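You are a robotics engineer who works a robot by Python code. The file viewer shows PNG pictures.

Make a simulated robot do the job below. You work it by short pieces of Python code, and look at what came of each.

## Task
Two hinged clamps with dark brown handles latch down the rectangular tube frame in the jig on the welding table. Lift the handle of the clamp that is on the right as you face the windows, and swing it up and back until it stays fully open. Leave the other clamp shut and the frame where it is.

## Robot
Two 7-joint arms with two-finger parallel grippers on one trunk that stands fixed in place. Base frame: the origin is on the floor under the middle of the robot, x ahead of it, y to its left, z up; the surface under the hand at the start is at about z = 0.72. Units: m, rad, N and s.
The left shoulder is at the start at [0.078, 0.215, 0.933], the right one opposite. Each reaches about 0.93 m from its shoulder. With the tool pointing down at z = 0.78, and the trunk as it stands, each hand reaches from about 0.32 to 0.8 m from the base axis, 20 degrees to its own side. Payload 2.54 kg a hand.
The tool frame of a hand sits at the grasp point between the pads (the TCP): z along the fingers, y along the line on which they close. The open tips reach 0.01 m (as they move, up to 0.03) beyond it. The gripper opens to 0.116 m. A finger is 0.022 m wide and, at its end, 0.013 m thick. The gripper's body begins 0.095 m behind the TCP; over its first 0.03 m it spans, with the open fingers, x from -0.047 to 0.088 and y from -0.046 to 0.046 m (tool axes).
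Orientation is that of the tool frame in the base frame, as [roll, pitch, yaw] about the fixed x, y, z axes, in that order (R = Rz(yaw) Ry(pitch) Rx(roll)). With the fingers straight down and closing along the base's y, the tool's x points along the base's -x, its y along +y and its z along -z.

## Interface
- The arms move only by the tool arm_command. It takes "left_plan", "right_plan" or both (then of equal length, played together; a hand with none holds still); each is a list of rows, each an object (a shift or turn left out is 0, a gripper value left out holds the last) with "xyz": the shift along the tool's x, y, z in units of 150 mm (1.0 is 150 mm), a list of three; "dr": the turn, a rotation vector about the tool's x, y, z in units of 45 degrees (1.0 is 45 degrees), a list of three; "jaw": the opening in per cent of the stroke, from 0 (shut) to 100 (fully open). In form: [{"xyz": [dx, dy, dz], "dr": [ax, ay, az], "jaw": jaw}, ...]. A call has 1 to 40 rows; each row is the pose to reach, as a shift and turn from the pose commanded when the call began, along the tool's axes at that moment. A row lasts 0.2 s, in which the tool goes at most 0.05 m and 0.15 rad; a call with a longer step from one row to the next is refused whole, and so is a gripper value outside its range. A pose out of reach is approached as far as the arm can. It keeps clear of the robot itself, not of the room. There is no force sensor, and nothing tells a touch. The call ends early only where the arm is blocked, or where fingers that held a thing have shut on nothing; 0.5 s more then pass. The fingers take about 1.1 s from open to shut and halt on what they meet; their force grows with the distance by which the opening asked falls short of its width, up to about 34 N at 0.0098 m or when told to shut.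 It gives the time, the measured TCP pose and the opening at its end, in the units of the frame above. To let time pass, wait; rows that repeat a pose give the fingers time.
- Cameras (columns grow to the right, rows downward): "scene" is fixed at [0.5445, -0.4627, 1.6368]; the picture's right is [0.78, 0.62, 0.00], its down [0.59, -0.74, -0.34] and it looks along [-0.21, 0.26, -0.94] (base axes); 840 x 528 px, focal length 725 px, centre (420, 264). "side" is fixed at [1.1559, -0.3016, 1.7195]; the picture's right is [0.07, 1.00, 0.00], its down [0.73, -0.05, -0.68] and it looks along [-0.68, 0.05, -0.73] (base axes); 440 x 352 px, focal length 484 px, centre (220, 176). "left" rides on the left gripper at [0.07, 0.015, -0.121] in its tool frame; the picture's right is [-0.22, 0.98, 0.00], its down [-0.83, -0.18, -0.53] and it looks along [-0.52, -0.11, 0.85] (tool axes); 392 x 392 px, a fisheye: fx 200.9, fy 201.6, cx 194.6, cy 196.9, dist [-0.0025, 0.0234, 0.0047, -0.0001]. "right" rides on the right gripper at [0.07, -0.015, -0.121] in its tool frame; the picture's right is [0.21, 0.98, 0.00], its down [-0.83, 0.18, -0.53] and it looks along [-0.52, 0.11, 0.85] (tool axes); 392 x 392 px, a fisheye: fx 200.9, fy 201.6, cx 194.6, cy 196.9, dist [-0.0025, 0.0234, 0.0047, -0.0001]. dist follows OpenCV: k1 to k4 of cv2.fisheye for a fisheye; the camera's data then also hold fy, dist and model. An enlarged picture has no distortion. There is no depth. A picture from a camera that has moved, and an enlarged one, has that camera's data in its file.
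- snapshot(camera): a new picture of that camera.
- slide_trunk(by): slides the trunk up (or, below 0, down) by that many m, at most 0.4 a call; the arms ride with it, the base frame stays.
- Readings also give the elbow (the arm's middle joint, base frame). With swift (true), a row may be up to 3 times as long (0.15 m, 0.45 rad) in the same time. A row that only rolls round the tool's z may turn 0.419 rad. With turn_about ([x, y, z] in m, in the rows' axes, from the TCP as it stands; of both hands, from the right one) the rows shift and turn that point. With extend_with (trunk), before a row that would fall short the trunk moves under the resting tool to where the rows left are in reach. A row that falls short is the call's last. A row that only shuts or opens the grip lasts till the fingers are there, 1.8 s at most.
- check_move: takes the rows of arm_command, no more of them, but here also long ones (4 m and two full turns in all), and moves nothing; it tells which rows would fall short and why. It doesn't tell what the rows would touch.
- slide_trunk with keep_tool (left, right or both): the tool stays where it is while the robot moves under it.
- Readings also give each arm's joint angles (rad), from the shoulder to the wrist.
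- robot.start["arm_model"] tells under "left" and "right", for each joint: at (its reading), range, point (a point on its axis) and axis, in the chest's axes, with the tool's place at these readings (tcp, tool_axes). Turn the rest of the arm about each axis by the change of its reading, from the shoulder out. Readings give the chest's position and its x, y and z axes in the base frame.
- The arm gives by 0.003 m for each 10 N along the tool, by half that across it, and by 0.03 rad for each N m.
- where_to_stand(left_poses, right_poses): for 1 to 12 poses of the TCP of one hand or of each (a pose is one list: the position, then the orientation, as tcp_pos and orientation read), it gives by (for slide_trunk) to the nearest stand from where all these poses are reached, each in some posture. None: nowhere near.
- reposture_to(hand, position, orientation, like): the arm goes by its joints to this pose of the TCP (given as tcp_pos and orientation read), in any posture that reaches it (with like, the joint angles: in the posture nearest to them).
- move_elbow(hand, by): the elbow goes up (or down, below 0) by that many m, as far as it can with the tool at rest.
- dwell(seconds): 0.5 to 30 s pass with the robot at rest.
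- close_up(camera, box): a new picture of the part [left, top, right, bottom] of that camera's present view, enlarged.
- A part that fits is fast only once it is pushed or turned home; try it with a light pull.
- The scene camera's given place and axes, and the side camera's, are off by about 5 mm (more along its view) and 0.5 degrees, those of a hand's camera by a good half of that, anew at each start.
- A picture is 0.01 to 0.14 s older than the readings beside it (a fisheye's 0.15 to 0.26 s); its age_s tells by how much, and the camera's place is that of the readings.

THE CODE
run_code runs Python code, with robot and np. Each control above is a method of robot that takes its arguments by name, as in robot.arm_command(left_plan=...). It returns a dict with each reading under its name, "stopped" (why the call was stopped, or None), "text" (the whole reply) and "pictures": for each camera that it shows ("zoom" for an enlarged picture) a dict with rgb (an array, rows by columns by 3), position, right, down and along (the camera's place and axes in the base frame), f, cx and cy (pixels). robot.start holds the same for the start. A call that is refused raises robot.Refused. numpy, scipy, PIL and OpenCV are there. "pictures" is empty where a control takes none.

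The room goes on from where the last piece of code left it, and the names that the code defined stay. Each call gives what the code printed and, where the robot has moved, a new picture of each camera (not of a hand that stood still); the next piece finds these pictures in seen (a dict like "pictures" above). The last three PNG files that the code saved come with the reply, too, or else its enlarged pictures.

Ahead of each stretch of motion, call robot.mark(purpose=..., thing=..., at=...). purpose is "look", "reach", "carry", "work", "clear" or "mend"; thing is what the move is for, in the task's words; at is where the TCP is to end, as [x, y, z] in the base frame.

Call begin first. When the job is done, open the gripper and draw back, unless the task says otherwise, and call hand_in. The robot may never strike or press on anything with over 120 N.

Request:
begin()

```text
The code runs in /workdir/runs/start0.
time_s: 0.0
left_tcp_pos: [0.404, -0.0424, 1.0587]
left_orientation: [-3.14, 0.0, -3.14]
left_finger_gap: 0.1161
left_joint angles: [2.224, 0.185, -1.318, 1.412, -0.941, 1.977, -1.693]
left_elbow: [0.3505, 0.2604, 1.1492]
right_tcp_pos: [0.301, -0.3764, 1.0603]
right_orientation: [-3.14, 0.001, -3.14]
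right_finger_gap: 0.1157
right_joint angles: [0.358, 2.196, 0.339, 1.824, -0.728, 2.011, -2.695]
right_elbow: [0.0246, -0.4962, 1.138]
trunk travel left (down, up): [-0.169, 0.12]
chest position: [0.0482, -0.0002, 0.9334]
chest axes: [[1.0, 0.0004, 0.0], [-0.0004, 1.0, 0.0], [0.0, 0.0, 1.0]]
at 0 s; pictures: scene, right, left, side
```

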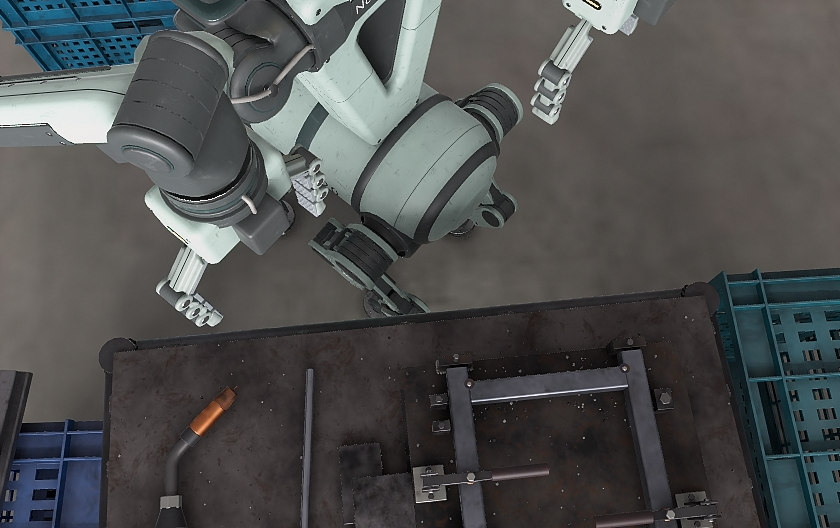

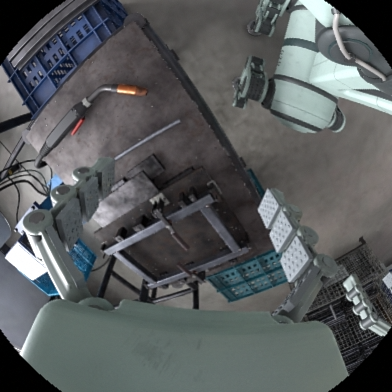

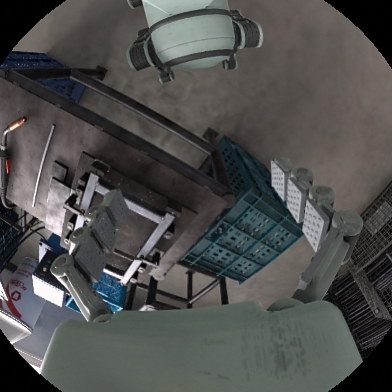

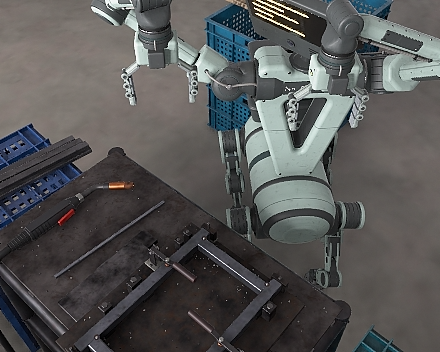

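```python
from PIL import Image
import cv2
S=robot.start
print(S.keys())
for k,v in S['pictures'].items():
    print(k,{a:(b if a!='rgb' else b.shape) for a,b in v.items()})
for k in ['right','left','side']:
    im=Image.fromarray(S['pictures'][k]['rgb']); im=im.resize((im.width*3,im.height*3),Image.LANCZOS); im.save(k+'.png')
print(S['arm_model'])
```

```text
dict_keys(['stopped', 'text', 'time_s', 'left_tcp_pos', 'left_orientation', 'left_finger_gap', 'left_joint angles', 'left_elbow', 'right_tcp_pos', 'right_orientation', 'right_finger_gap', 'right_joint angles', 'right_elbow', 'trunk travel left (down, up)', 'chest position', 'chest axes', 'pictures', 'arm_model'])
scene {'position': array([ 0.5445, -0.4627,  1.6368]), 'right': array([0.7811, 0.6245, 0.    ]), 'down': array([ 0.5879, -0.7353, -0.3372]), 'along': array([-0.2106,  0.2634, -0.9414]), 'f': 725.3, 'cx': 420.0, 'cy': 264.0, 'age_s': 0.104, 'rgb': (528, 840, 3)}
right {'position': array([ 0.2292, -0.3916,  1.1812]), 'right': array([-0.2151,  0.9766, -0.0017]), 'down': array([0.8251, 0.1826, 0.5347]), 'along': array([ 0.5225,  0.1136, -0.845 ]), 'f': 200.9, 'cx': 194.6, 'cy': 196.9, 'fy': 201.6, 'dist': array([-0.0025,  0.0234,  0.0047, -0.0001]), 'model': 'fisheye', 'age_s': 0.206, 'rgb': (392, 392, 3)}
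left {'position': array([ 0.3357, -0.0265,  1.1794]), 'right': array([ 2.116e-01,  9.774e-01, -2.000e-04]), 'down': array([ 0.8258, -0.1786,  0.535 ]), 'along': array([ 0.5228, -0.1133, -0.8449]), 'f': 200.9, 'cx': 194.6, 'cy': 196.9, 'fy': 201.6, 'dist': array([-0.0025,  0.0234,  0.0047, -0.0001]), 'model': 'fisheye', 'age_s': 0.179, 'rgb': (392, 392, 3)}
side {'position': array([ 1.1559, -0.3016,  1.7195]), 'right': array([0.0693, 0.9976, 0.    ]), 'down': array([ 0.7302, -0.0507, -0.6813]), 'along': array([-0.6797,  0.0472, -0.732 ]), 'f': 483.6, 'cx': 220.0, 'cy': 176.0, 'age_s': 0.079, 'rgb': (352, 440, 3)}
{'left': {'at': [2.22303, 0.185, -1.31842, 1.41232, -0.94056, 1.97798, -1.69367], 'range': [[-1.15192, 2.96706], [-0.40143, 2.56563], [-2.56563, 2.56563], [0.03491, 2.51327], [-2.86234, 2.86234], [-2.00713, 2.00713], [-3.00197, 3.00197]], 'point': [[0.03, 0.1506, 0.0], [0.03, 0.215, 0.0], [0.112, 0.2343, 0.0627], [0.3032, 0.2603, 0.215], [0.331, 0.1678, 0.269], [0.3572, -0.0428, 0.3607], [0.3572, -0.0428, 0.3057]], 'axis': [[0.0, -1.0, 0.0], [-0.607, 0.0, 0.7947], [-0.7811, -0.1839, -0.5967], [0.6243, -0.2454, -0.7417], [-0.1133, 0.9109, -0.3968], [0.9924, 0.1233, -0.0002], [0.0001, 0.0009, 1.0]], 'slides': [False, False, False, False, False, False, False], 'tcp': [0.3572, -0.043, 0.1257], 'tool_axes': [[-1.0, -0.0008, 0.0001], [-0.0008, 1.0, -0.0009], [-0.0001, -0.0009, -1.0]]}, 'right': {'at': [0.35727, 2.19597, 0.33842, 1.82422, -0.7271, 2.00992, -2.69531], 'range': [[-1.15192, 2.96706], [-0.40143, 2.56563], [-2.56563, 2.56563], [0.03491, 2.51327], [-2.86234, 2.86234], [-2.00713, 2.00713], [-3.00197, 3.00197]], 'point': [[0.03, -0.1506, 0.0], [0.03, -0.215, 0.0], [0.0085, -0.3001, 0.0576], [-0.0258, -0.4949, 0.2035], [0.0629, -0.4671, 0.2634], [0.2515, -0.3766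, 0.3619], [0.2516, -0.3766, 0.3069]], 'axis': [[0.0, -1.0, 0.0], [-0.9368, 0.0, -0.3497], [-0.2047, -0.8109, 0.5482], [-0.5785, 0.552, 0.6005], [0.8157, 0.3914, 0.426], [-0.4321, 0.9018, -0.0012], [0.0013, -0.0007, -1.0]], 'slides': [False, False, False, False, False, False, False], 'tcp': [0.2518, -0.3768, 0.1269], 'tool_axes': [[-1.0, -0.0006, -0.0013], [-0.0006, 1.0, -0.0007], [0.0013, -0.0007, -1.0]]}}
at 0 s; pictures: right.png, left.png, side.png
```

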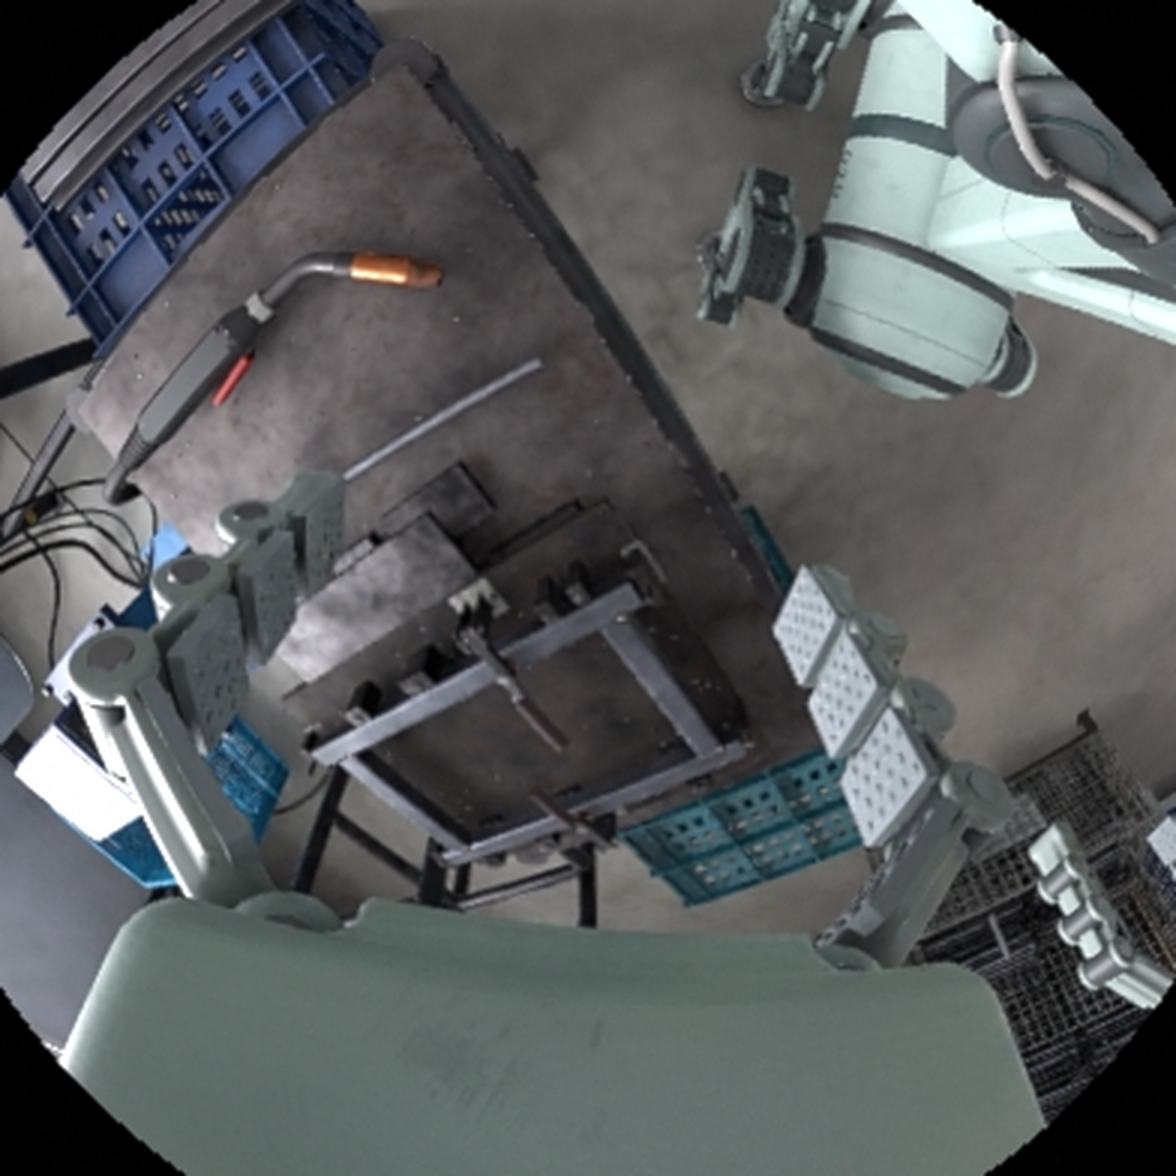

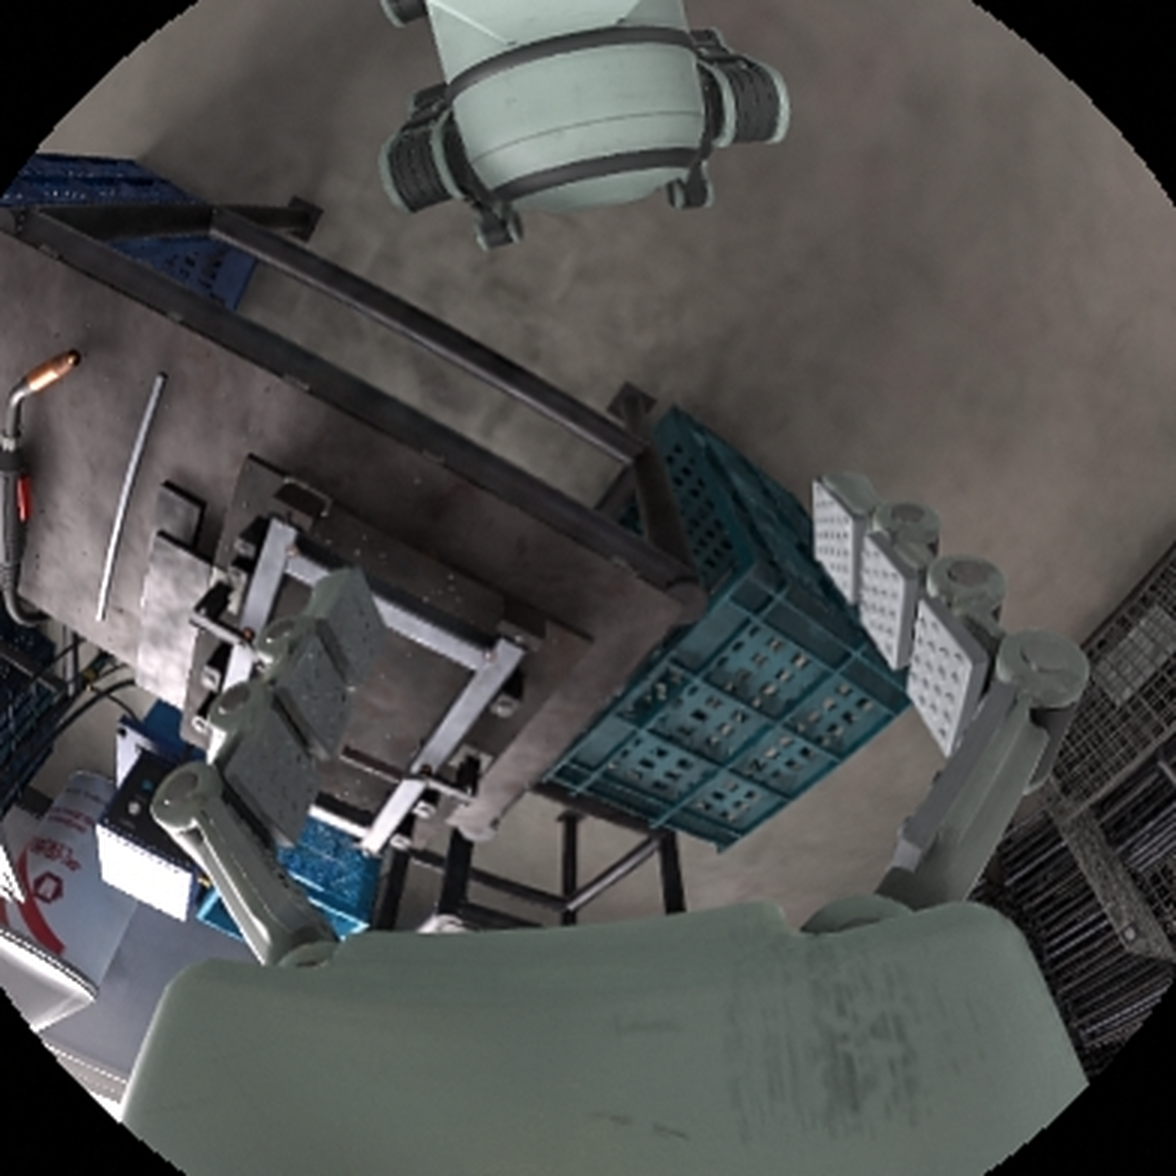

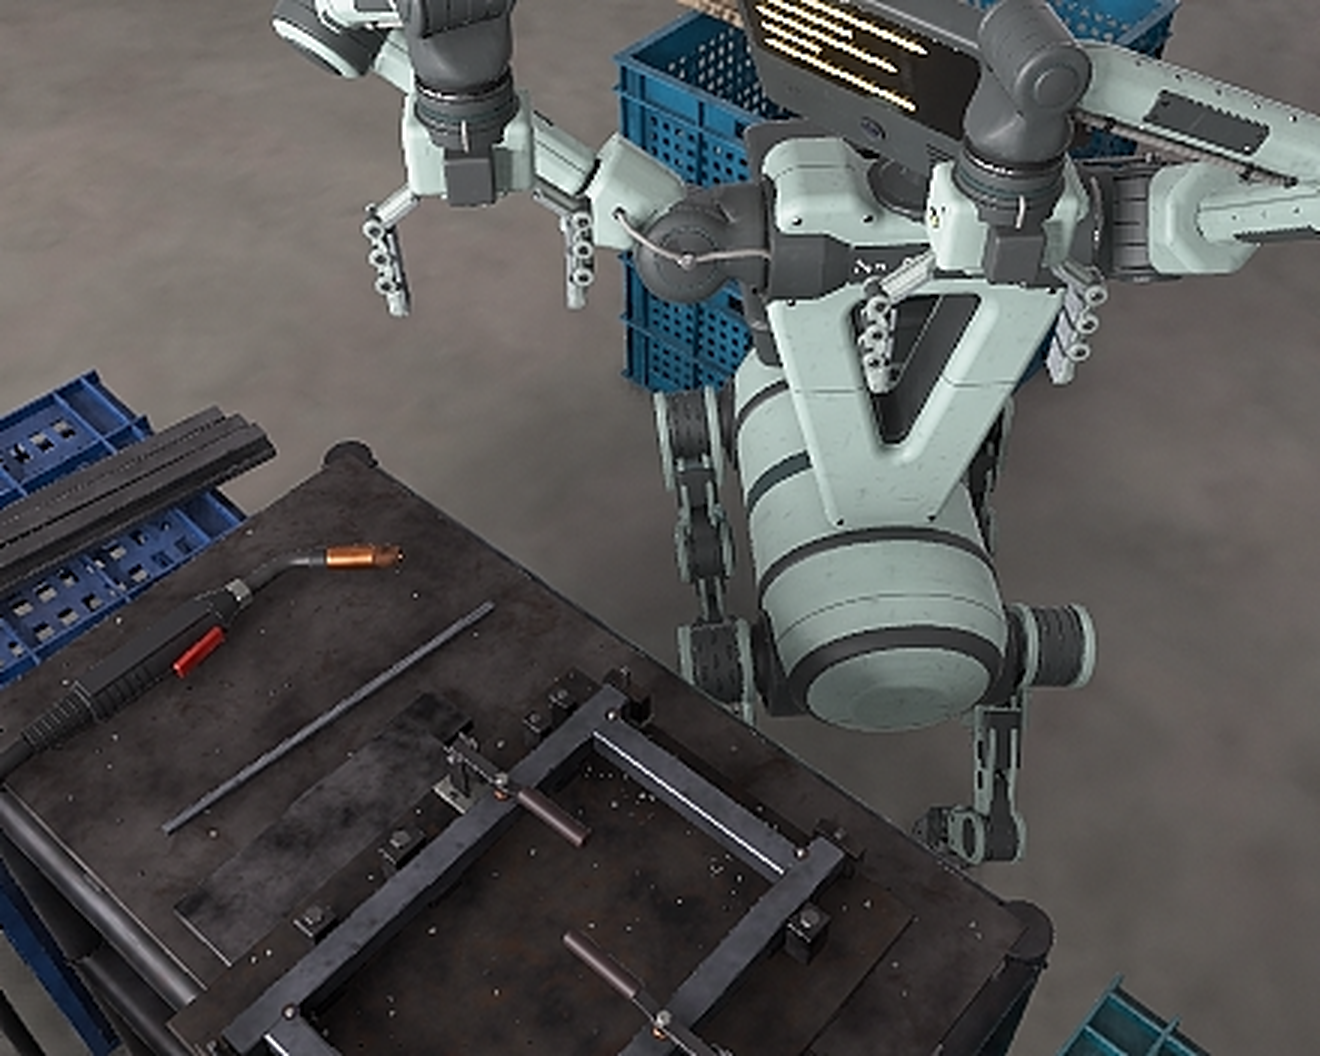

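```python
def zoom(cam,box,name=None):
    r=robot.close_up(camera=cam,box=box)
    p=r['pictures']['zoom']
    print(cam,box,{a:(b if a!='rgb' else b.shape) for a,b in p.items()})
    if name: Image.fromarray(p['rgb']).save(name+'.png')
    return p
z1=zoom('left',[0,250,110,380],'z1')
z2=zoom('right',[0,200,110,370],'z2')
z3=zoom('left',[100,270,240,350],'z3')
```

```text
left [0, 250, 110, 380] {'position': array([ 0.3357, -0.0265,  1.1794]), 'right': array([ 2.116e-01,  9.774e-01, -2.000e-04]), 'down': array([ 0.8258, -0.1786,  0.535 ]), 'along': array([ 0.5228, -0.1133, -0.8449]), 'f': 211.0, 'cx': 452.4, 'cy': -60.8, 'age_s': 0.179, 'rgb': (392, 392, 3)}
right [0, 200, 110, 370] {'position': array([ 0.2292, -0.3916,  1.1812]), 'right': array([-0.2151,  0.9766, -0.0017]), 'down': array([0.8251, 0.1826, 0.5347]), 'along': array([ 0.5225,  0.1136, -0.845 ]), 'f': 184.2, 'cx': 394.8, 'cy': -3.2, 'age_s': 0.206, 'rgb': (392, 392, 3)}
left [100, 270, 240, 350] {'position': array([ 0.3357, -0.0265,  1.1794]), 'right': array([ 2.116e-01,  9.774e-01, -2.000e-04]), 'down': array([ 0.8258, -0.1786,  0.535 ]), 'along': array([ 0.5228, -0.1133, -0.8449]), 'f': 424.5, 'cx': 270.8, 'cy': -103.7, 'age_s': 0.179, 'rgb': (392, 392, 3)}
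at 0 s; pictures: z1.png, z2.png, z3.png
```

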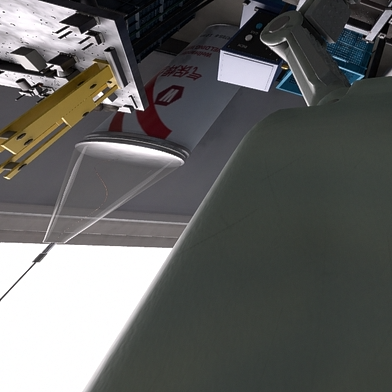

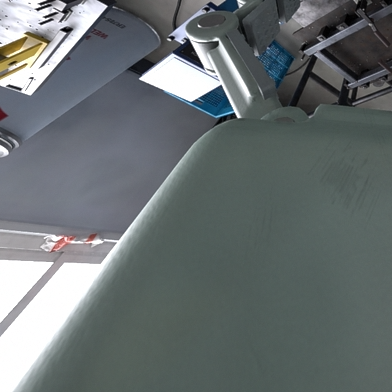

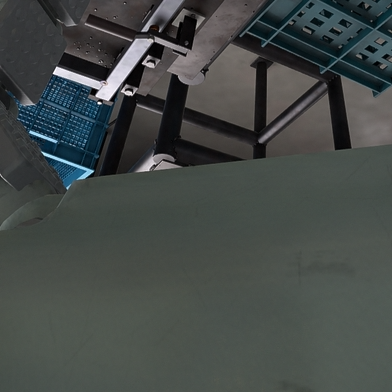

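```python
def ray(p,u,v):
    if p.get('model')=='fisheye':
        K=np.array([[p['f'],0,p['cx']],[0,p['fy'],p['cy']],[0,0,1.]])
        x,y=cv2.fisheye.undistortPoints(np.array([[[u,v]]],float),K,np.array(p['dist'],float))[0,0]
    else:
        x,y=(u-p['cx'])/p['f'],(v-p['cy'])/p.get('fy',p['f'])
    d=x*p['right']+y*p['down']+p['along']
    return d/np.linalg.norm(d)
def onz(p,u,v,z):
    d=ray(p,u,v); return p['position']+d*(z-p['position'][2])/d[2]
for p,a,b in [(z1,(0,241),(170,248)),(z2,(0,260),(100,264))]:
    n=np.cross(ray(p,*a),ray(p,*b)); d=np.cross(n,[0,0,1]); print(ray(p,*a),ray(p,*b),np.degrees(np.arctan2(d[1],d[0])))
z4=zoom('left',[282,250,392,380],'z1')
z5=zoom('right',[282,250,392,380],'z2')
z6=zoom('right',[0,290,60,360],'z3')
```

```text
[ 0.45225793 -0.89142645 -0.02866442] [ 0.65202943 -0.75768528 -0.0277604 ] -153.73335369762796
[ 0.7825615  -0.62194398 -0.02798526] [ 0.86694536 -0.49761617 -0.02799786] -123.99446166454237
left [282, 250, 392, 380] {'position': array([ 0.3357, -0.0265,  1.1794]), 'right': array([ 2.116e-01,  9.774e-01, -2.000e-04]), 'down': array([ 0.8258, -0.1786,  0.535 ]), 'along': array([ 0.5228, -0.1133, -0.8449]), 'f': 211.2, 'cx': -61.1, 'cy': -61.1, 'age_s': 0.179, 'rgb': (392, 392, 3)}
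right [282, 250, 392, 380] {'position': array([ 0.2292, -0.3916,  1.1812]), 'right': array([-0.2151,  0.9766, -0.0017]), 'down': array([0.8251, 0.1826, 0.5347]), 'along': array([ 0.5225,  0.1136, -0.845 ]), 'f': 211.2, 'cx': -61.1, 'cy': -61.1, 'age_s': 0.206, 'rgb': (392, 392, 3)}
right [0, 290, 60, 360] {'position': array([ 0.2292, -0.3916,  1.1812]), 'right': array([-0.2151,  0.9766, -0.0017]), 'down': array([0.8251, 0.1826, 0.5347]), 'along': array([ 0.5225,  0.1136, -0.845 ]), 'f': 252.3, 'cx': 540.9, 'cy': -149.3, 'age_s': 0.206, 'rgb': (392, 392, 3)}
at 0 s; pictures: z1.png, z2.png, z3.png
```

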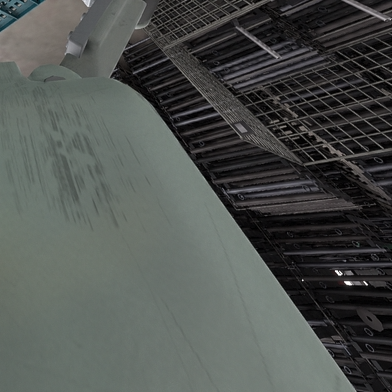

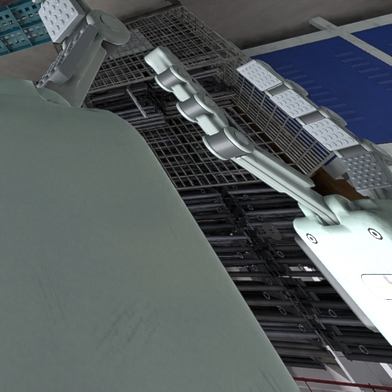

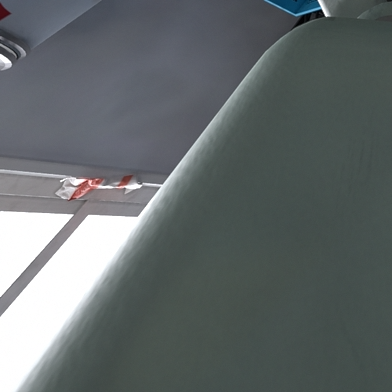

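```python
a1=zoom('scene',[400,430,560,528],'z1')
a2=zoom('side',[135,232,210,292],'z2')
a3=zoom('right',[135,185,205,255],'z3')
```

```text
scene [400, 430, 560, 528] {'position': array([ 0.5445, -0.4627,  1.6368]), 'right': array([0.7811, 0.6245, 0.    ]), 'down': array([ 0.5879, -0.7353, -0.3372]), 'along': array([-0.2106,  0.2634, -0.9414]), 'f': 3808.0, 'cx': 105.0, 'cy': -858.0, 'age_s': 0.104, 'rgb': (528, 840, 3)}
side [135, 232, 210, 292] {'position': array([ 1.1559, -0.3016,  1.7195]), 'right': array([0.0693, 0.9976, 0.    ]), 'down': array([ 0.7302, -0.0507, -0.6813]), 'along': array([-0.6797,  0.0472, -0.732 ]), 'f': 2836.9, 'cx': 498.7, 'cy': -328.5, 'age_s': 0.079, 'rgb': (352, 440, 3)}
right [135, 185, 205, 255] {'position': array([ 0.2292, -0.3916,  1.1812]), 'right': array([-0.2151,  0.9766, -0.0017]), 'down': array([0.8251, 0.1826, 0.5347]), 'along': array([ 0.5225,  0.1136, -0.845 ]), 'f': 1066.0, 'cx': 335.3, 'cy': 65.3, 'age_s': 0.206, 'rgb': (392, 392, 3)}
at 0 s; pictures: z1.png, z2.png, z3.png
```

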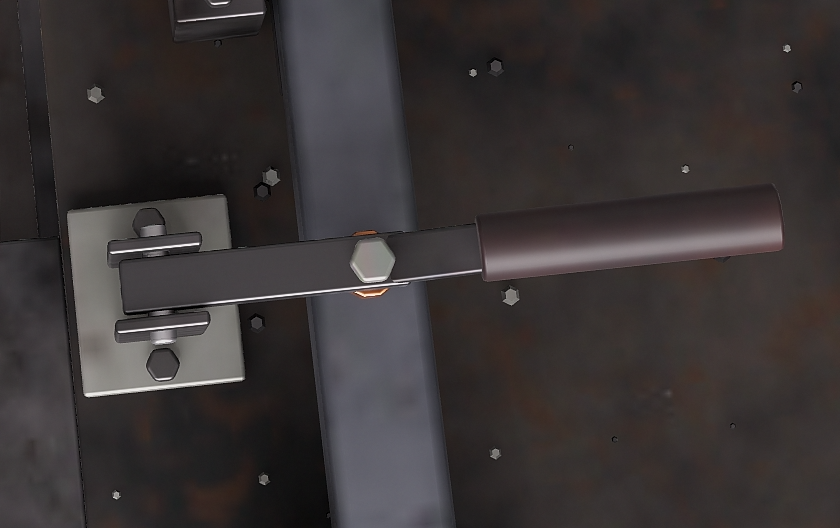

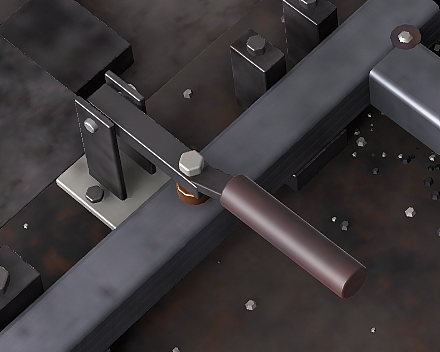

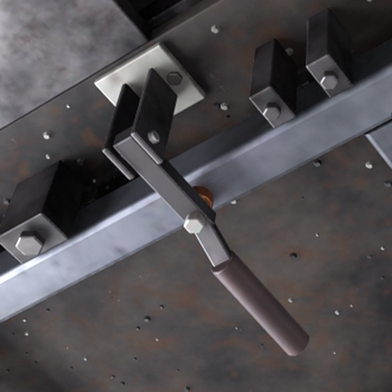

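```python
def proj(p,X):
    d=np.asarray(X,float)-p['position']; c=np.array([d@p['right'],d@p['down'],d@p['along']])
    if p.get('model')=='fisheye':
        r=np.hypot(c[0],c[1]); th=np.arctan2(r,c[2]); k=p['dist']
        td=th*(1+k[0]*th**2+k[1]*th**4+k[2]*th**6+k[3]*th**8)
        return np.array([p['cx']+p['f']*td*c[0]/r,p['cy']+p['fy']*td*c[1]/r])
    return np.array([p['cx']+p['f']*c[0]/c[2],p['cy']+p['f']*c[1]/c[2]])
def tri(*obs):
    A=np.zeros((3,3));b=np.zeros(3)
    for p,u,v in obs:
        d=ray(p,u,v);M=np.eye(3)-np.outer(d,d);A+=M;b+=M@p['position']
    X=np.linalg.solve(A,b)
    res=[np.linalg.norm(np.cross(X-p['position'],ray(p,u,v))) for p,u,v in obs]
    return X,np.round(res,4)
np.set_printoptions(precision=4,suppress=True)
print('bolt',tri((a1,372,259),(a2,191,161),(a3,194,224)))
print('h0',tri((a1,480,249),(a2,232,191),(a3,224,262)))
print('h1',tri((a1,779,217),(a2,354,282),(a3,298,346)))
print('pin near(robot side)',tri((a1,153,226),(a3,154,137)))
print('pin far',tri((a1,164,343),(a2,90,126)))
print('bar end top',tri((a1,122,287),(a2,98,90),(a3,122,141)))
print('base bolt far',tri((a1,163,365),(a2,95,192)))
print('base bolt near',tri((a1,149,222),(a3,174,78)))
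a4=zoom('left',[55,180,115,240],'z1')
a5=zoom('side',[175,300,245,352],'z2')
a6=zoom('scene',[400,320,740,528],'z3')
```

```text
bolt (array([ 0.5564, -0.3841,  0.8093]), array([0.006 , 0.0079, 0.002 ]))
h0 (array([ 0.5729, -0.3682,  0.8128]), array([0.0065, 0.0076, 0.0011]))
h1 (array([ 0.6171, -0.3243,  0.8157]), array([0.0068, 0.0079, 0.0011]))
pin near(robot side) (array([ 0.5178, -0.4116,  0.8012]), array([0.0012, 0.0012]))
pin far (array([ 0.5323, -0.4228,  0.8008]), array([0.0072, 0.0072]))
bar end top (array([ 0.519 , -0.421 ,  0.8061]), array([0.0059, 0.0085, 0.0026]))
base bolt far (array([ 0.5346, -0.4251,  0.7582]), array([0.007, 0.007]))
base bolt near (array([ 0.5151, -0.4089,  0.7566]), array([0.0011, 0.0011]))
left [55, 180, 115, 240] {'position': array([ 0.3357, -0.0265,  1.1794]), 'right': array([ 0.2116,  0.9774, -0.0002]), 'down': array([ 0.8258, -0.1786,  0.535 ]), 'along': array([ 0.5228, -0.1133, -0.8449]), 'f': 924.8, 'cx': 779.1, 'cy': 122.3, 'age_s': 0.179, 'rgb': (392, 392, 3)}
side [175, 300, 245, 352] {'position': array([ 1.1559, -0.3016,  1.7195]), 'right': array([0.0693, 0.9976, 0.    ]), 'down': array([ 0.7302, -0.0507, -0.6813]), 'along': array([-0.6797,  0.0472, -0.732 ]), 'f': 3039.5, 'cx': 282.9, 'cy': -754.3, 'age_s': 0.079, 'rgb': (352, 440, 3)}
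scene [400, 320, 740, 528] {'position': array([ 0.5445, -0.4627,  1.6368]), 'right': array([0.7811, 0.6245, 0.    ]), 'down': array([ 0.5879, -0.7353, -0.3372]), 'along': array([-0.2106,  0.2634, -0.9414]), 'f': 1792.0, 'cx': 49.4, 'cy': -124.2, 'age_s': 0.104, 'rgb': (528, 840, 3)}
at 0 s; pictures: z1.png, z2.png, z3.png
```

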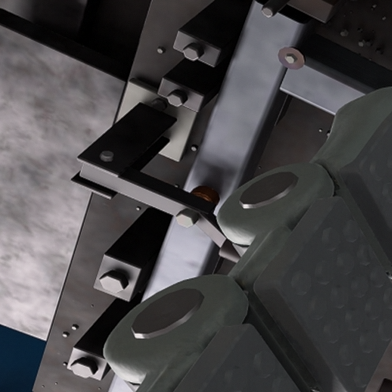

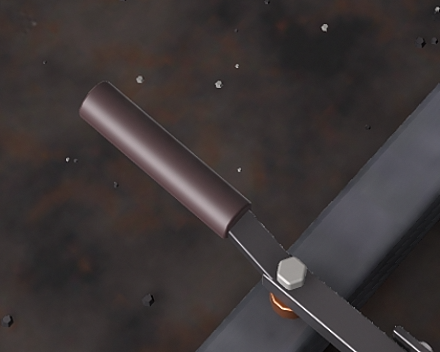

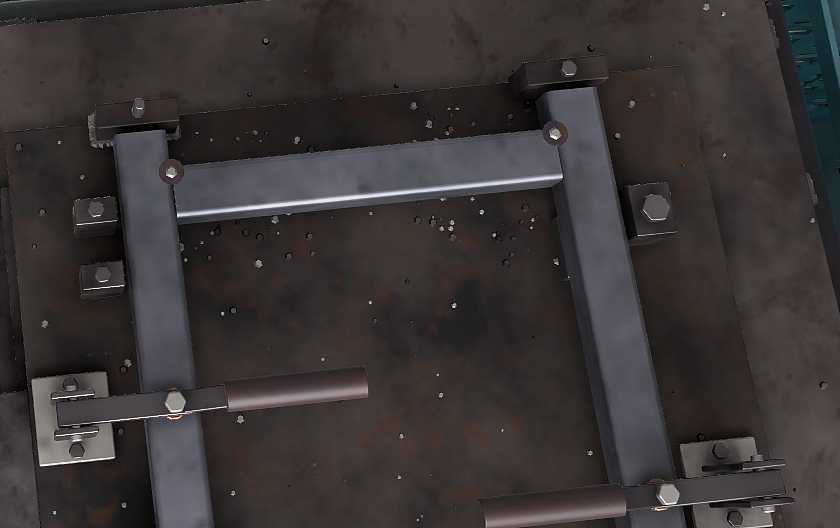

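```python
b1=zoom('right',[170,175,270,295],'z1')
b2=zoom('left',[105,195,195,285],'z2')
b3=zoom('side',[140,215,300,352],'z3')
```

```text
right [170, 175, 270, 295] {'position': array([ 0.2292, -0.3916,  1.1812]), 'right': array([-0.2151,  0.9766, -0.0017]), 'down': array([0.8251, 0.1826, 0.5347]), 'along': array([ 0.5225,  0.1136, -0.845 ]), 'f': 584.1, 'cx': 109.4, 'cy': 66.5, 'age_s': 0.206, 'rgb': (392, 392, 3)}
left [105, 195, 195, 285] {'position': array([ 0.3357, -0.0265,  1.1794]), 'right': array([ 0.2116,  0.9774, -0.0002]), 'down': array([ 0.8258, -0.1786,  0.535 ]), 'along': array([ 0.5228, -0.1133, -0.8449]), 'f': 761.6, 'cx': 390.3, 'cy': 8.4, 'age_s': 0.179, 'rgb': (392, 392, 3)}
side [140, 215, 300, 352] {'position': array([ 1.1559, -0.3016,  1.7195]), 'right': array([0.0693, 0.9976, 0.    ]), 'down': array([ 0.7302, -0.0507, -0.6813]), 'along': array([-0.6797,  0.0472, -0.732 ]), 'f': 1242.4, 'cx': 220.0, 'cy': -100.2, 'age_s': 0.079, 'rgb': (352, 440, 3)}
at 0 s; pictures: z1.png, z2.png, z3.png
```

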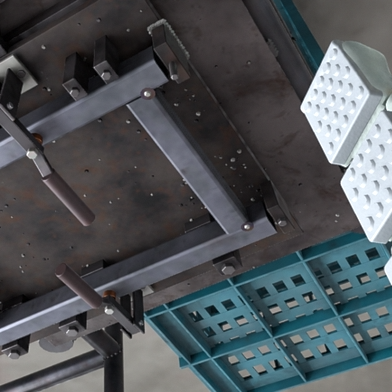

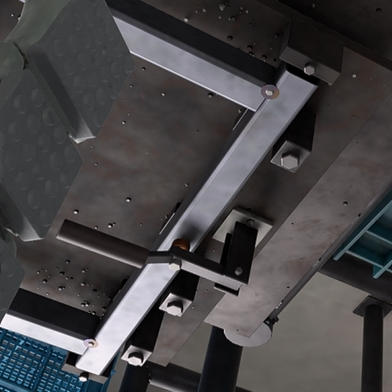

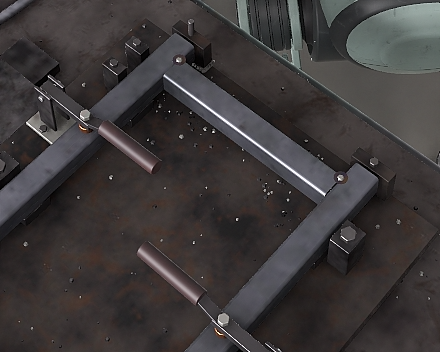

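```python
from scipy.optimize import least_squares
from scipy.spatial.transform import Rotation as Rot
obs={
'bolt':[('scene',a1,372,259),('side',a2,191,161),('right',a3,194,224),('left',a4,186,219)],
'h0':[('scene',a1,480,249),('side',a2,232,191),('right',a3,224,262)],
'h1':[('scene',a1,779,217),('side',a2,354,282),('right',a3,298,346)],
'pinN':[('scene',a1,153,226),('right',a3,154,137),('left',a4,106,156)],
'pinF':[('scene',a1,164,343),('side',a2,90,126)],
'tack1':[('scene',a6,171.5,172),('side',a2,405,37),('right',b1,149,94),('left',a4,290,59)],
'tack2':[('scene',a6,555,133),('side',b3,341,178),('right',b1,248,227),('left',b2,269,93)],
'bolt2':[('scene',a6,668,494),('side',a5,292,270),('right',b1,109,311),('left',b2,174,266)],
'blk':[('scene',a6,656,207),('side',b3,348,233),('right',b1,228,270),('left',b2,290,162)],
'blk1':[('scene',a6,96,208),('side',b3,136,41),('right',a3,330,82),('left',a4,193,52)],
'blk2':[('scene',a6,103,273),('side',a2,256,42),('right',a3,272,112),('left',a4,177,99)],
'g1':[('scene',a6,483,514),('side',a5,95,100),('right',b1,62,270),('left',b2,62,229)],
'end2':[('scene',a6,569,68),('side',b3,374,161),('right',b1,282,223),('left',b2,310,70)],
}
cams=['scene','side','right','left']; names=list(obs)
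X0=np.array([tri(*[o[1:] for o in obs[n]])[0] for n in names])
def corr(p,c):
    q=dict(p);R=Rot.from_rotvec(c[3:]).as_matrix()
    q['position']=p['position']+c[:3]
    for k in ['right','down','along']: q[k]=R@p[k]
    return q
def res(x):
    C=x[:24].reshape(4,6);X=x[24:].reshape(-1,3);r=[]
    for i,c in enumerate(cams):
        s=1 if i<2 else .55
        r+=list(C[i,:3]/(0.004*s))+list(C[i,3:]/(0.006*s))
    for n,Xi in zip(names,X):
        for c,p,u,v in obs[n]:
            q=corr(p,C[cams.index(c)])
            sig=0.0006 if n not in('h0','h1','g1') else 0.001
            r+=list(np.cross(Xi-q['position'],ray(q,u,v))/sig)
    return np.array(r)
sol=least_squares(res,np.r_[np.zeros(24),X0.ravel()])
C=sol.x[:24].reshape(4,6);P=dict(zip(names,sol.x[24:].reshape(-1,3)))
print(sol.cost);print(C)
for n in P: print(n,P[n])
H=(P['pinN']+P['pinF'])/2
for a,b in [(H,P['h1']),(P['tack1'],P['tack2']),(P['g1'],P['bolt2'])]:
    d=b-a;print(np.degrees(np.arctan2(d[1],d[0])),np.linalg.norm(d[:2]),d[2])
print(H)
```

```text
14.888410101716437
[[-0.0005  0.0022  0.0016  0.0024 -0.0007  0.0109]
 [ 0.0002 -0.0038  0.0011 -0.0046 -0.0026  0.0013]
 [ 0.0014  0.0011 -0.0017  0.002  -0.0001 -0.0041]
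 [-0.0013 -0.0006  0.0009 -0.0028  0.0024  0.0014]]
bolt [ 0.5571 -0.3854  0.8089]
h0 [ 0.5735 -0.3694  0.8125]
h1 [ 0.6174 -0.3254  0.8155]
pinN [ 0.5171 -0.4092  0.8024]
pinF [ 0.5336 -0.4252  0.8013]
tack1 [ 0.4914 -0.3018  0.7893]
tack2 [ 0.6224 -0.1707  0.7892]
bolt2 [ 0.7481 -0.2792  0.8095]
blk [ 0.6778 -0.1726  0.7963]
blk1 [ 0.475  -0.3396  0.7982]
blk2 [ 0.4964 -0.3608  0.7978]
g1 [ 0.6892 -0.3381  0.8148]
end2 [ 0.6095 -0.1403  0.79  ]
44.91870859758673 0.12997937992899247 0.013693133918406541
45.01087698163314 0.18532730402456196 -0.00010373721764833643
44.98983910818316 0.08327236177572234 -0.005277027794694078
[ 0.5253 -0.4172  0.8018]
at 0 s; pictures: none, as the robot has not moved
```

```python
U=np.array([1,1,0])/np.sqrt(2); W=np.array([1,-1,0])/np.sqrt(2); Z=np.array([0,0,1.])
def Rtool(tilt,flip=True):
    t=np.radians(tilt); z=-U*np.sin(t)-Z*np.cos(t); y=W if flip else -W
    return np.column_stack([np.cross(y,z),y,z])
def swing(a): return Rot.from_rotvec(W*np.radians(a)).as_matrix()
print(swing(90)@U)
def row(p0,R0,p,R,jaw=None):
    r={'xyz':list(map(float,R0.T@(p-p0)/0.15)),'dr':list(map(float,Rot.from_matrix(R0.T@R).as_rotvec()/(np.pi/4)))}
    if jaw is not None:r['jaw']=float(jaw)
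    return r
p0=np.array(S['right_tcp_pos']);R0=Rot.from_euler('xyz',S['right_orientation']).as_matrix()
G=H+0.108*U+0.0125*Z
for flip in [True,False]:
  for tilt in [30,40,50]:
    Rg=Rtool(tilt,flip)
    rows=[row(p0,R0,G-0.08*Rg[:,2],Rg),row(p0,R0,G,Rg)]
    for a in range(10,131,10): rows.append(row(p0,R0,H+swing(a)@(G-H),swing(a)@Rg))
    try:
        r=robot.check_move(right_plan=rows);print(flip,tilt,r['text'])
    except robot.Refused as e: print(flip,tilt,e)
```

```text
[0. 0. 1.]
True 30 right hand would fall short: row 1, 2 (row 1: joint 2, 6 at its end (1 is at the shoulder); short by 0.064 m and 0.401 rad; another posture of the arm reaches the last pose; with extend_with the robot looks for a place from which the rows are in reach)
True 40 right hand would fall short: row 1, 2, 3 (row 1: joint 2, 6 at its end (1 is at the shoulder); short by 0.108 m and 0.663 rad; another posture of the arm reaches the last pose; with extend_with the robot looks for a place from which the rows are in reach)
True 50 right hand would fall short: row 1, 2, 3, 4 (row 1: joint 2, 6 at its end (1 is at the shoulder); short by 0.143 m and 0.855 rad; another posture of the arm reaches the last pose; with extend_with the robot looks for a place from which the rows are in reach)
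False 30 right hand would fall short: row 1, 2, 3, 4, 5, 6, 7, 8, 9, 10, 11, 12, 13, 14, 15 (row 1: joint 6, 7 at its end (1 is at the shoulder); short by 0.175 m and 0.436 rad; another posture of the arm reaches the last pose; with extend_with the robot looks for a place from which the rows are in reach)
False 40 right hand would fall short: row 1, 2, 3, 4, 5, 6, 7, 8, 9, 10, 11, 12, 13, 14, 15 (row 1: joint 6, 7 at its end (1 is at the shoulder); short by 0.195 m and 0.524 rad; another posture of the arm reaches the last pose; with extend_with the robot looks for a place from which the rows are in reach)
False 50 right hand would fall short: row 1, 2, 3, 4, 5, 6, 7, 8, 9, 10, 11, 12, 13, 14, 15 (row 1: joint 6, 7 at its end (1 is at the shoulder); short by 0.212 m and 0.611 rad; another posture of the arm reaches the last pose; with extend_with the robot looks for a place from which the rows are in reach)
at 0 s; pictures: scene, side
```

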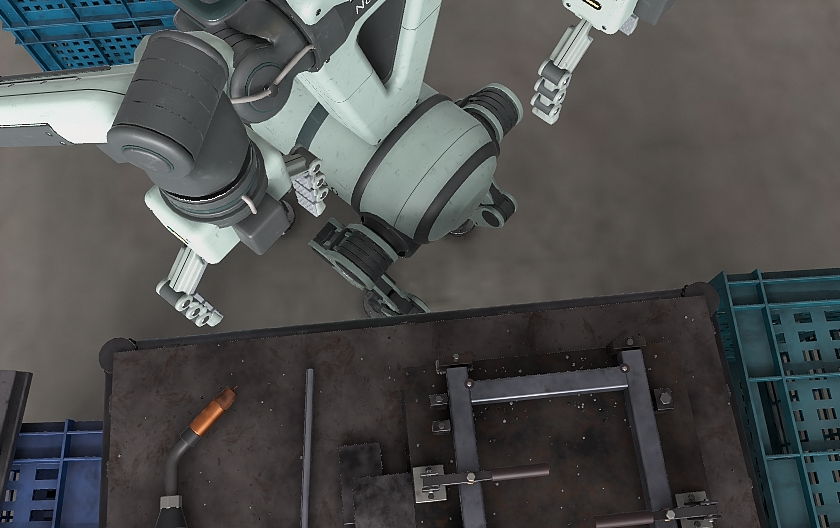

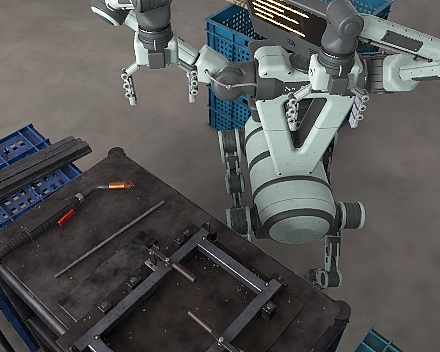

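```python
def Rg_(tilt,lean):
    R=Rot.from_rotvec(U*np.radians(lean)).as_matrix()
    if (R@Z)@W>0: R=R.T
    return R@Rtool(tilt,True)
for lean in [0,10,20,30]:
  for tilt in [0,10,15,20,30]:
    Rg=Rg_(tilt,lean)
    rows=[row(p0,R0,G-0.08*Rg[:,2],Rg),row(p0,R0,G,Rg)]
    for a in range(10,131,10): rows.append(row(p0,R0,H+swing(a)@(G-H),swing(a)@Rg))
    r=robot.check_move(right_plan=rows);print(lean,tilt,r['text'][:200])
```

```text
0 0 every row is in reach
0 10 every row is in reach
0 15 every row is in reach
0 20 right hand would fall short: row 1 (row 1: joint 2, 6 at its end (1 is at the shoulder); short by 0.013 m and 0.087 rad; another posture of the arm reaches the last pose; with extend_with the robot lo
0 30 right hand would fall short: row 1, 2 (row 1: joint 2, 6 at its end (1 is at the shoulder); short by 0.064 m and 0.401 rad; another posture of the arm reaches the last pose; with extend_with the robot
10 0 every row is in reach
10 10 every row is in reach
10 15 every row is in reach
10 20 every row is in reach
10 30 right hand would fall short: row 1, 2 (row 1: joint 2, 6 at its end (1 is at the shoulder); short by 0.045 m and 0.279 rad; another posture of the arm reaches the last pose; with extend_with the robot
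20 0 every row is in reach
20 10 every row is in reach
20 15 every row is in reach
20 20 every row is in reach
20 30 right hand would fall short: row 1, 2 (row 1: joint 2, 6 at its end (1 is at the shoulder); short by 0.033 m and 0.209 rad; another posture of the arm reaches the last pose; with extend_with the robot
30 0 right hand would fall short: row 14, 15 (row 14: joint 3, 7 at its end (1 is at the shoulder); short by 0.006 m and 1.763 rad; another posture of the arm reaches the last pose; with extend_with the ro
30 10 right hand would fall short: row 14, 15 (row 14: joint 3, 7 at its end (1 is at the shoulder); short by 0.007 m and 2.042 rad; another posture of the arm reaches the last pose; with extend_with the ro
30 15 right hand would fall short: row 15 (row 15: joint 3, 7 at its end (1 is at the shoulder); short by 0.007 m and 2.007 rad; another posture of the arm reaches the last pose; with extend_with the robot 
30 20 right hand would fall short: row 15 (row 15: joint 4 at its end (1 is at the shoulder); short by 0.005 m and 1.501 rad; another posture of the arm reaches the last pose; with extend_with the robot loo
30 30 right hand would fall short: row 1, 2 (row 1: joint 2, 6 at its end (1 is at the shoulder); short by 0.028 m and 0.192 rad; another posture of the arm reaches the last pose; with extend_with the robot
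at 0 s; pictures: scene, side
```

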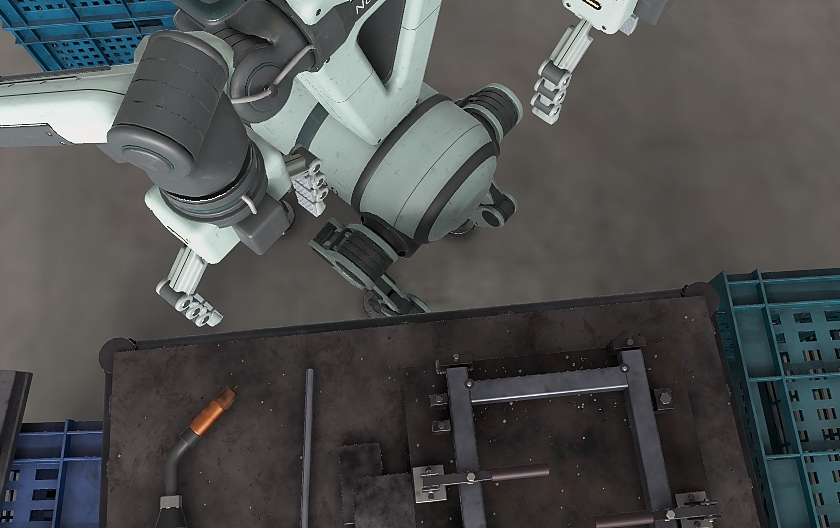

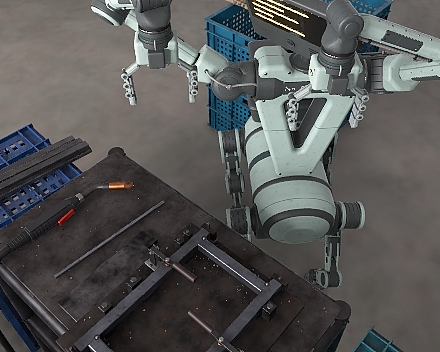

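```python
sc=corr(S['pictures']['scene'],C[0]);sd=corr(S['pictures']['side'],C[1]);rc=corr(S['pictures']['right'],C[2])
def loc(X): d=np.asarray(X)-H; return np.array([d@U,d@W,X[2]])
for n,o in {'torch tip':[(sc,233,390),(sd,134,184.5),(rc,147,92)],'torch collar':[(sc,170,502),(sd,79,197),(rc,86,102)],'corner':[(sc,117,355),(sd,117,153),(rc,136,22)],'rod':[(sc,310,369),(sd,164,202),(rc,180,121.5)]}.items():
    X,r=tri(*o);print(n,X,loc(X),r)
X,r=tri((sc,32,373),(sd,91,150));print('bars',X,loc(X),r)

from scipy.spatial.transform import Slerp
Rg=Rg_(20,8)
Ppre=G-0.065*Rg[:,2]
def approach(n=24):
    rows=[];pts=[]
    c1=p0+np.array([0.12,0.02,-0.01]);c2=Ppre+np.array([-0.03,0.0,0.08])
    for i in range(1,n+1):
        t=i/n
        s=0.5*t+0.5*(3*t*t-2*t**3)
        p=(1-s)**3*p0+3*(1-s)**2*s*c1+3*(1-s)*s*s*c2+s**3*Ppre
        Ry=Slerp([0,1],Rot.from_matrix([R0,Rtool(0)]))(s).as_matrix()
        Rt=Rot.from_rotvec(Rot.from_matrix(Rg@Rtool(0).T).as_rotvec()*s**3).as_matrix()
        rows.append(row(p0,R0,p,Rt@Ry,100-58*min(1,s*1.2)));pts.append((p,Rt@Ry))
    return rows,pts
rows,pts=approach()
print(max(np.linalg.norm(a[0]-b[0]) for a,b in zip(pts,pts[1:])),max(Rot.from_matrix(a[1].T@b[1]).magnitude() for a,b in zip(pts,pts[1:])))
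ext=[row(p0,R0,G,Rg)]+[row(p0,R0,H+swing(a)@(G-H),swing(a)@Rg) for a in range(10,131,10)]
print(robot.check_move(right_plan=rows+ext)['text']);print(Ppre,G,Rg)
```

```text
torch tip [ 0.2672 -0.4842  0.7426] [-0.2299 -0.1352  0.7426] [0.0002 0.001  0.0011]
torch collar [ 0.3032 -0.6258  0.7452] [-0.3046 -0.0096  0.7452] [0.001  0.0006 0.0011]
corner [ 0.1104 -0.5462  0.7127] [-0.3846 -0.2021  0.7127] [0.0012 0.0006 0.0008]
rod [ 0.3214 -0.4034  0.7277] [-0.1345 -0.154   0.7277] [0.0017 0.0011 0.0012]
bars [-0.007  -0.6519  0.6197] [-0.5424 -0.2105  0.6197] [0.002 0.002]
0.021893772815795475 0.12472276142998238
every row is in reach
[ 0.6114 -0.3191  0.8748] [ 0.6017 -0.3408  0.8143] [[ 0.6981  0.7002 -0.1494]
 [ 0.6308 -0.7002 -0.3343]
 [-0.3387  0.1392 -0.9305]]
at 0 s; pictures: scene, side
```

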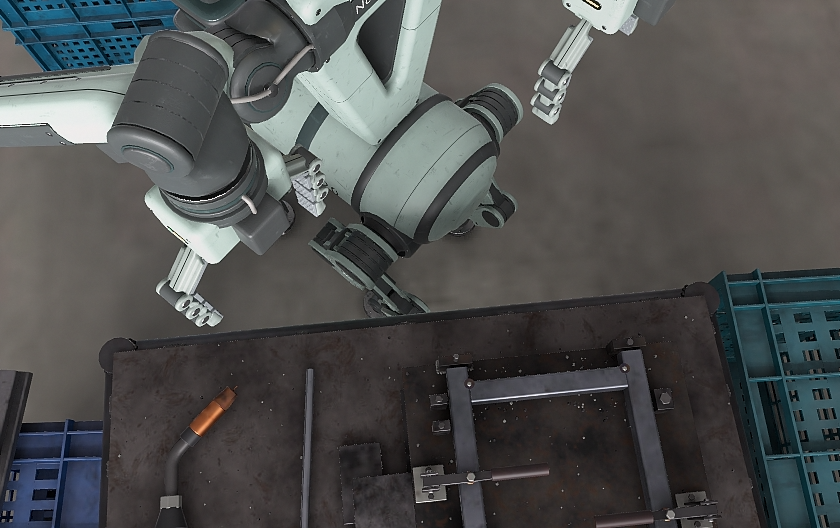

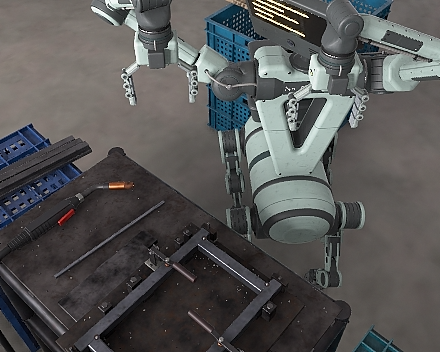

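```python
robot.mark(purpose='reach',thing='handle of the right clamp',at=list(map(float,G)))
r=robot.arm_command(right_plan=rows);print(r['text']);last=r
cp,cR=Ppre.copy(),Rg.copy()
```

```text
time_s: 5.3
left_tcp_pos: [0.4038, -0.0423, 1.0588]
left_orientation: [-3.14, 0.0, -3.14]
left_finger_gap: 0.1161
left_joint angles: [2.224, 0.185, -1.318, 1.412, -0.941, 1.979, -1.693]
left_elbow: [0.3509, 0.2595, 1.1459]
right_tcp_pos: [0.6106, -0.3203, 0.8747]
right_orientation: [2.995, 0.342, 0.734]
right_finger_gap: 0.049
right_joint angles: [-1.018, 2.56, 1.061, 1.208, -1.311, 1.868, -0.286]
right_elbow: [0.3394, -0.3931, 1.0828]
right joints allow a turn about the tool's z of: [3.142, -2.618]
trunk travel left (down, up): [-0.169, 0.12]
chest position: [0.0481, -0.0002, 0.9331]
chest axes: [[1.0, 0.0, 0.0002], [0.0, 1.0, -0.0001], [-0.0002, 0.0001, 1.0]]
at 5 s; pictures: scene, right, side
```

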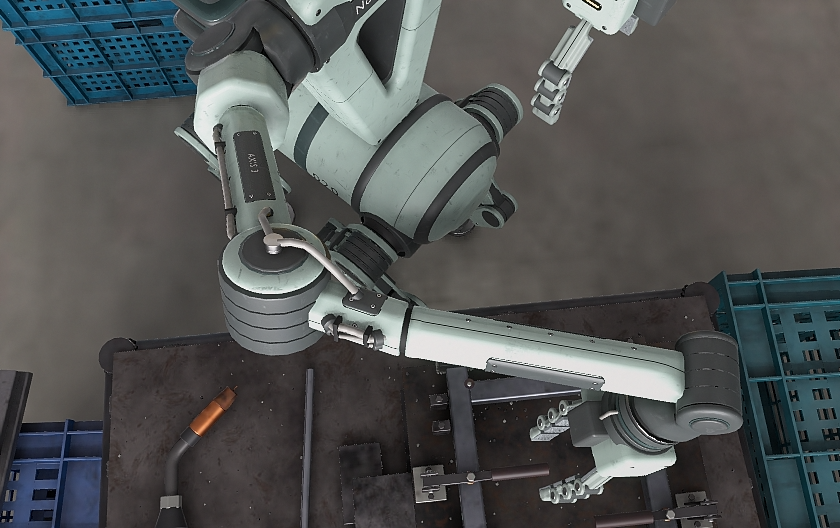

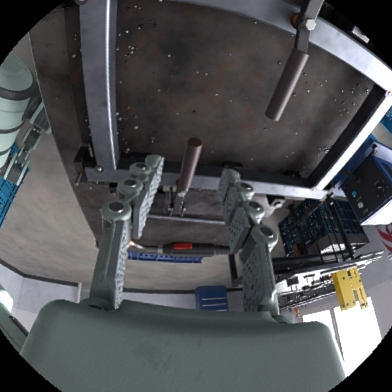

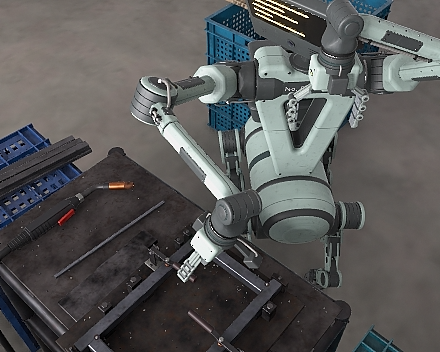

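```python
from PIL import ImageDraw
hp=seen['right']
def overlay(p,pts,name,scale=2):
    im=Image.fromarray(p['rgb']);im=im.resize((im.width*scale,im.height*scale),Image.LANCZOS);d=ImageDraw.Draw(im)
    for X in pts:
        u,v=proj(p,X)*scale;d.ellipse([u-3,v-3,u+3,v+3],outline=(0,255,0))
    im.save(name+'.png')
c1=zoom('right',[140,125,240,225])
overlay(c1,[P[k] for k in['bolt','h0','h1','pinN','pinF']]+[G],'z1')
c2=zoom('right',[270,270,385,380]);c3=zoom('right',[0,240,110,350])
im=Image.new('RGB',(784,392));im.paste(Image.fromarray(c2['rgb']).rotate(180),(0,0));im.paste(Image.fromarray(c3['rgb']).rotate(180),(392,0));im.save('z2.png')
Image.fromarray(hp['rgb']).resize((1176,1176),Image.LANCZOS).rotate(180).save('z3.png')
for uv in [(310,315),(370,320),(5,295)]:
    d=ray(hp,*uv);print(uv,np.degrees(np.arctan2(d[1],d[0])),d[2])
```

```text
right [140, 125, 240, 225] {'position': array([ 0.6677, -0.2231,  0.9614]), 'right': array([ 0.8327, -0.5504,  0.0612]), 'down': array([-0.3705, -0.4715,  0.8002]), 'along': array([-0.4115, -0.689 , -0.5965]), 'f': 737.2, 'cx': 214.6, 'cy': 283.7, 'age_s': 0.188, 'rgb': (392, 392, 3)}
right [270, 270, 385, 380] {'position': array([ 0.6677, -0.2231,  0.9614]), 'right': array([ 0.8327, -0.5504,  0.0612]), 'down': array([-0.3705, -0.4715,  0.8002]), 'along': array([-0.4115, -0.689 , -0.5965]), 'f': 224.5, 'cx': -89.7, 'cy': -89.7, 'age_s': 0.188, 'rgb': (392, 392, 3)}
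right [0, 240, 110, 350] {'position': array([ 0.6677, -0.2231,  0.9614]), 'right': array([ 0.8327, -0.5504,  0.0612]), 'down': array([-0.3705, -0.4715,  0.8002]), 'along': array([-0.4115, -0.689 , -0.5965]), 'f': 204.8, 'cx': 439.1, 'cy': -47.5, 'age_s': 0.188, 'rgb': (392, 392, 3)}
(310, 315) -92.97263777337452 0.03564775220862187
(370, 320) -78.72165816937789 0.13264099516473057
(5, 295) -173.13460519791235 -0.0383148178840839
at 5 s; pictures: z1.png, z2.png, z3.png
```

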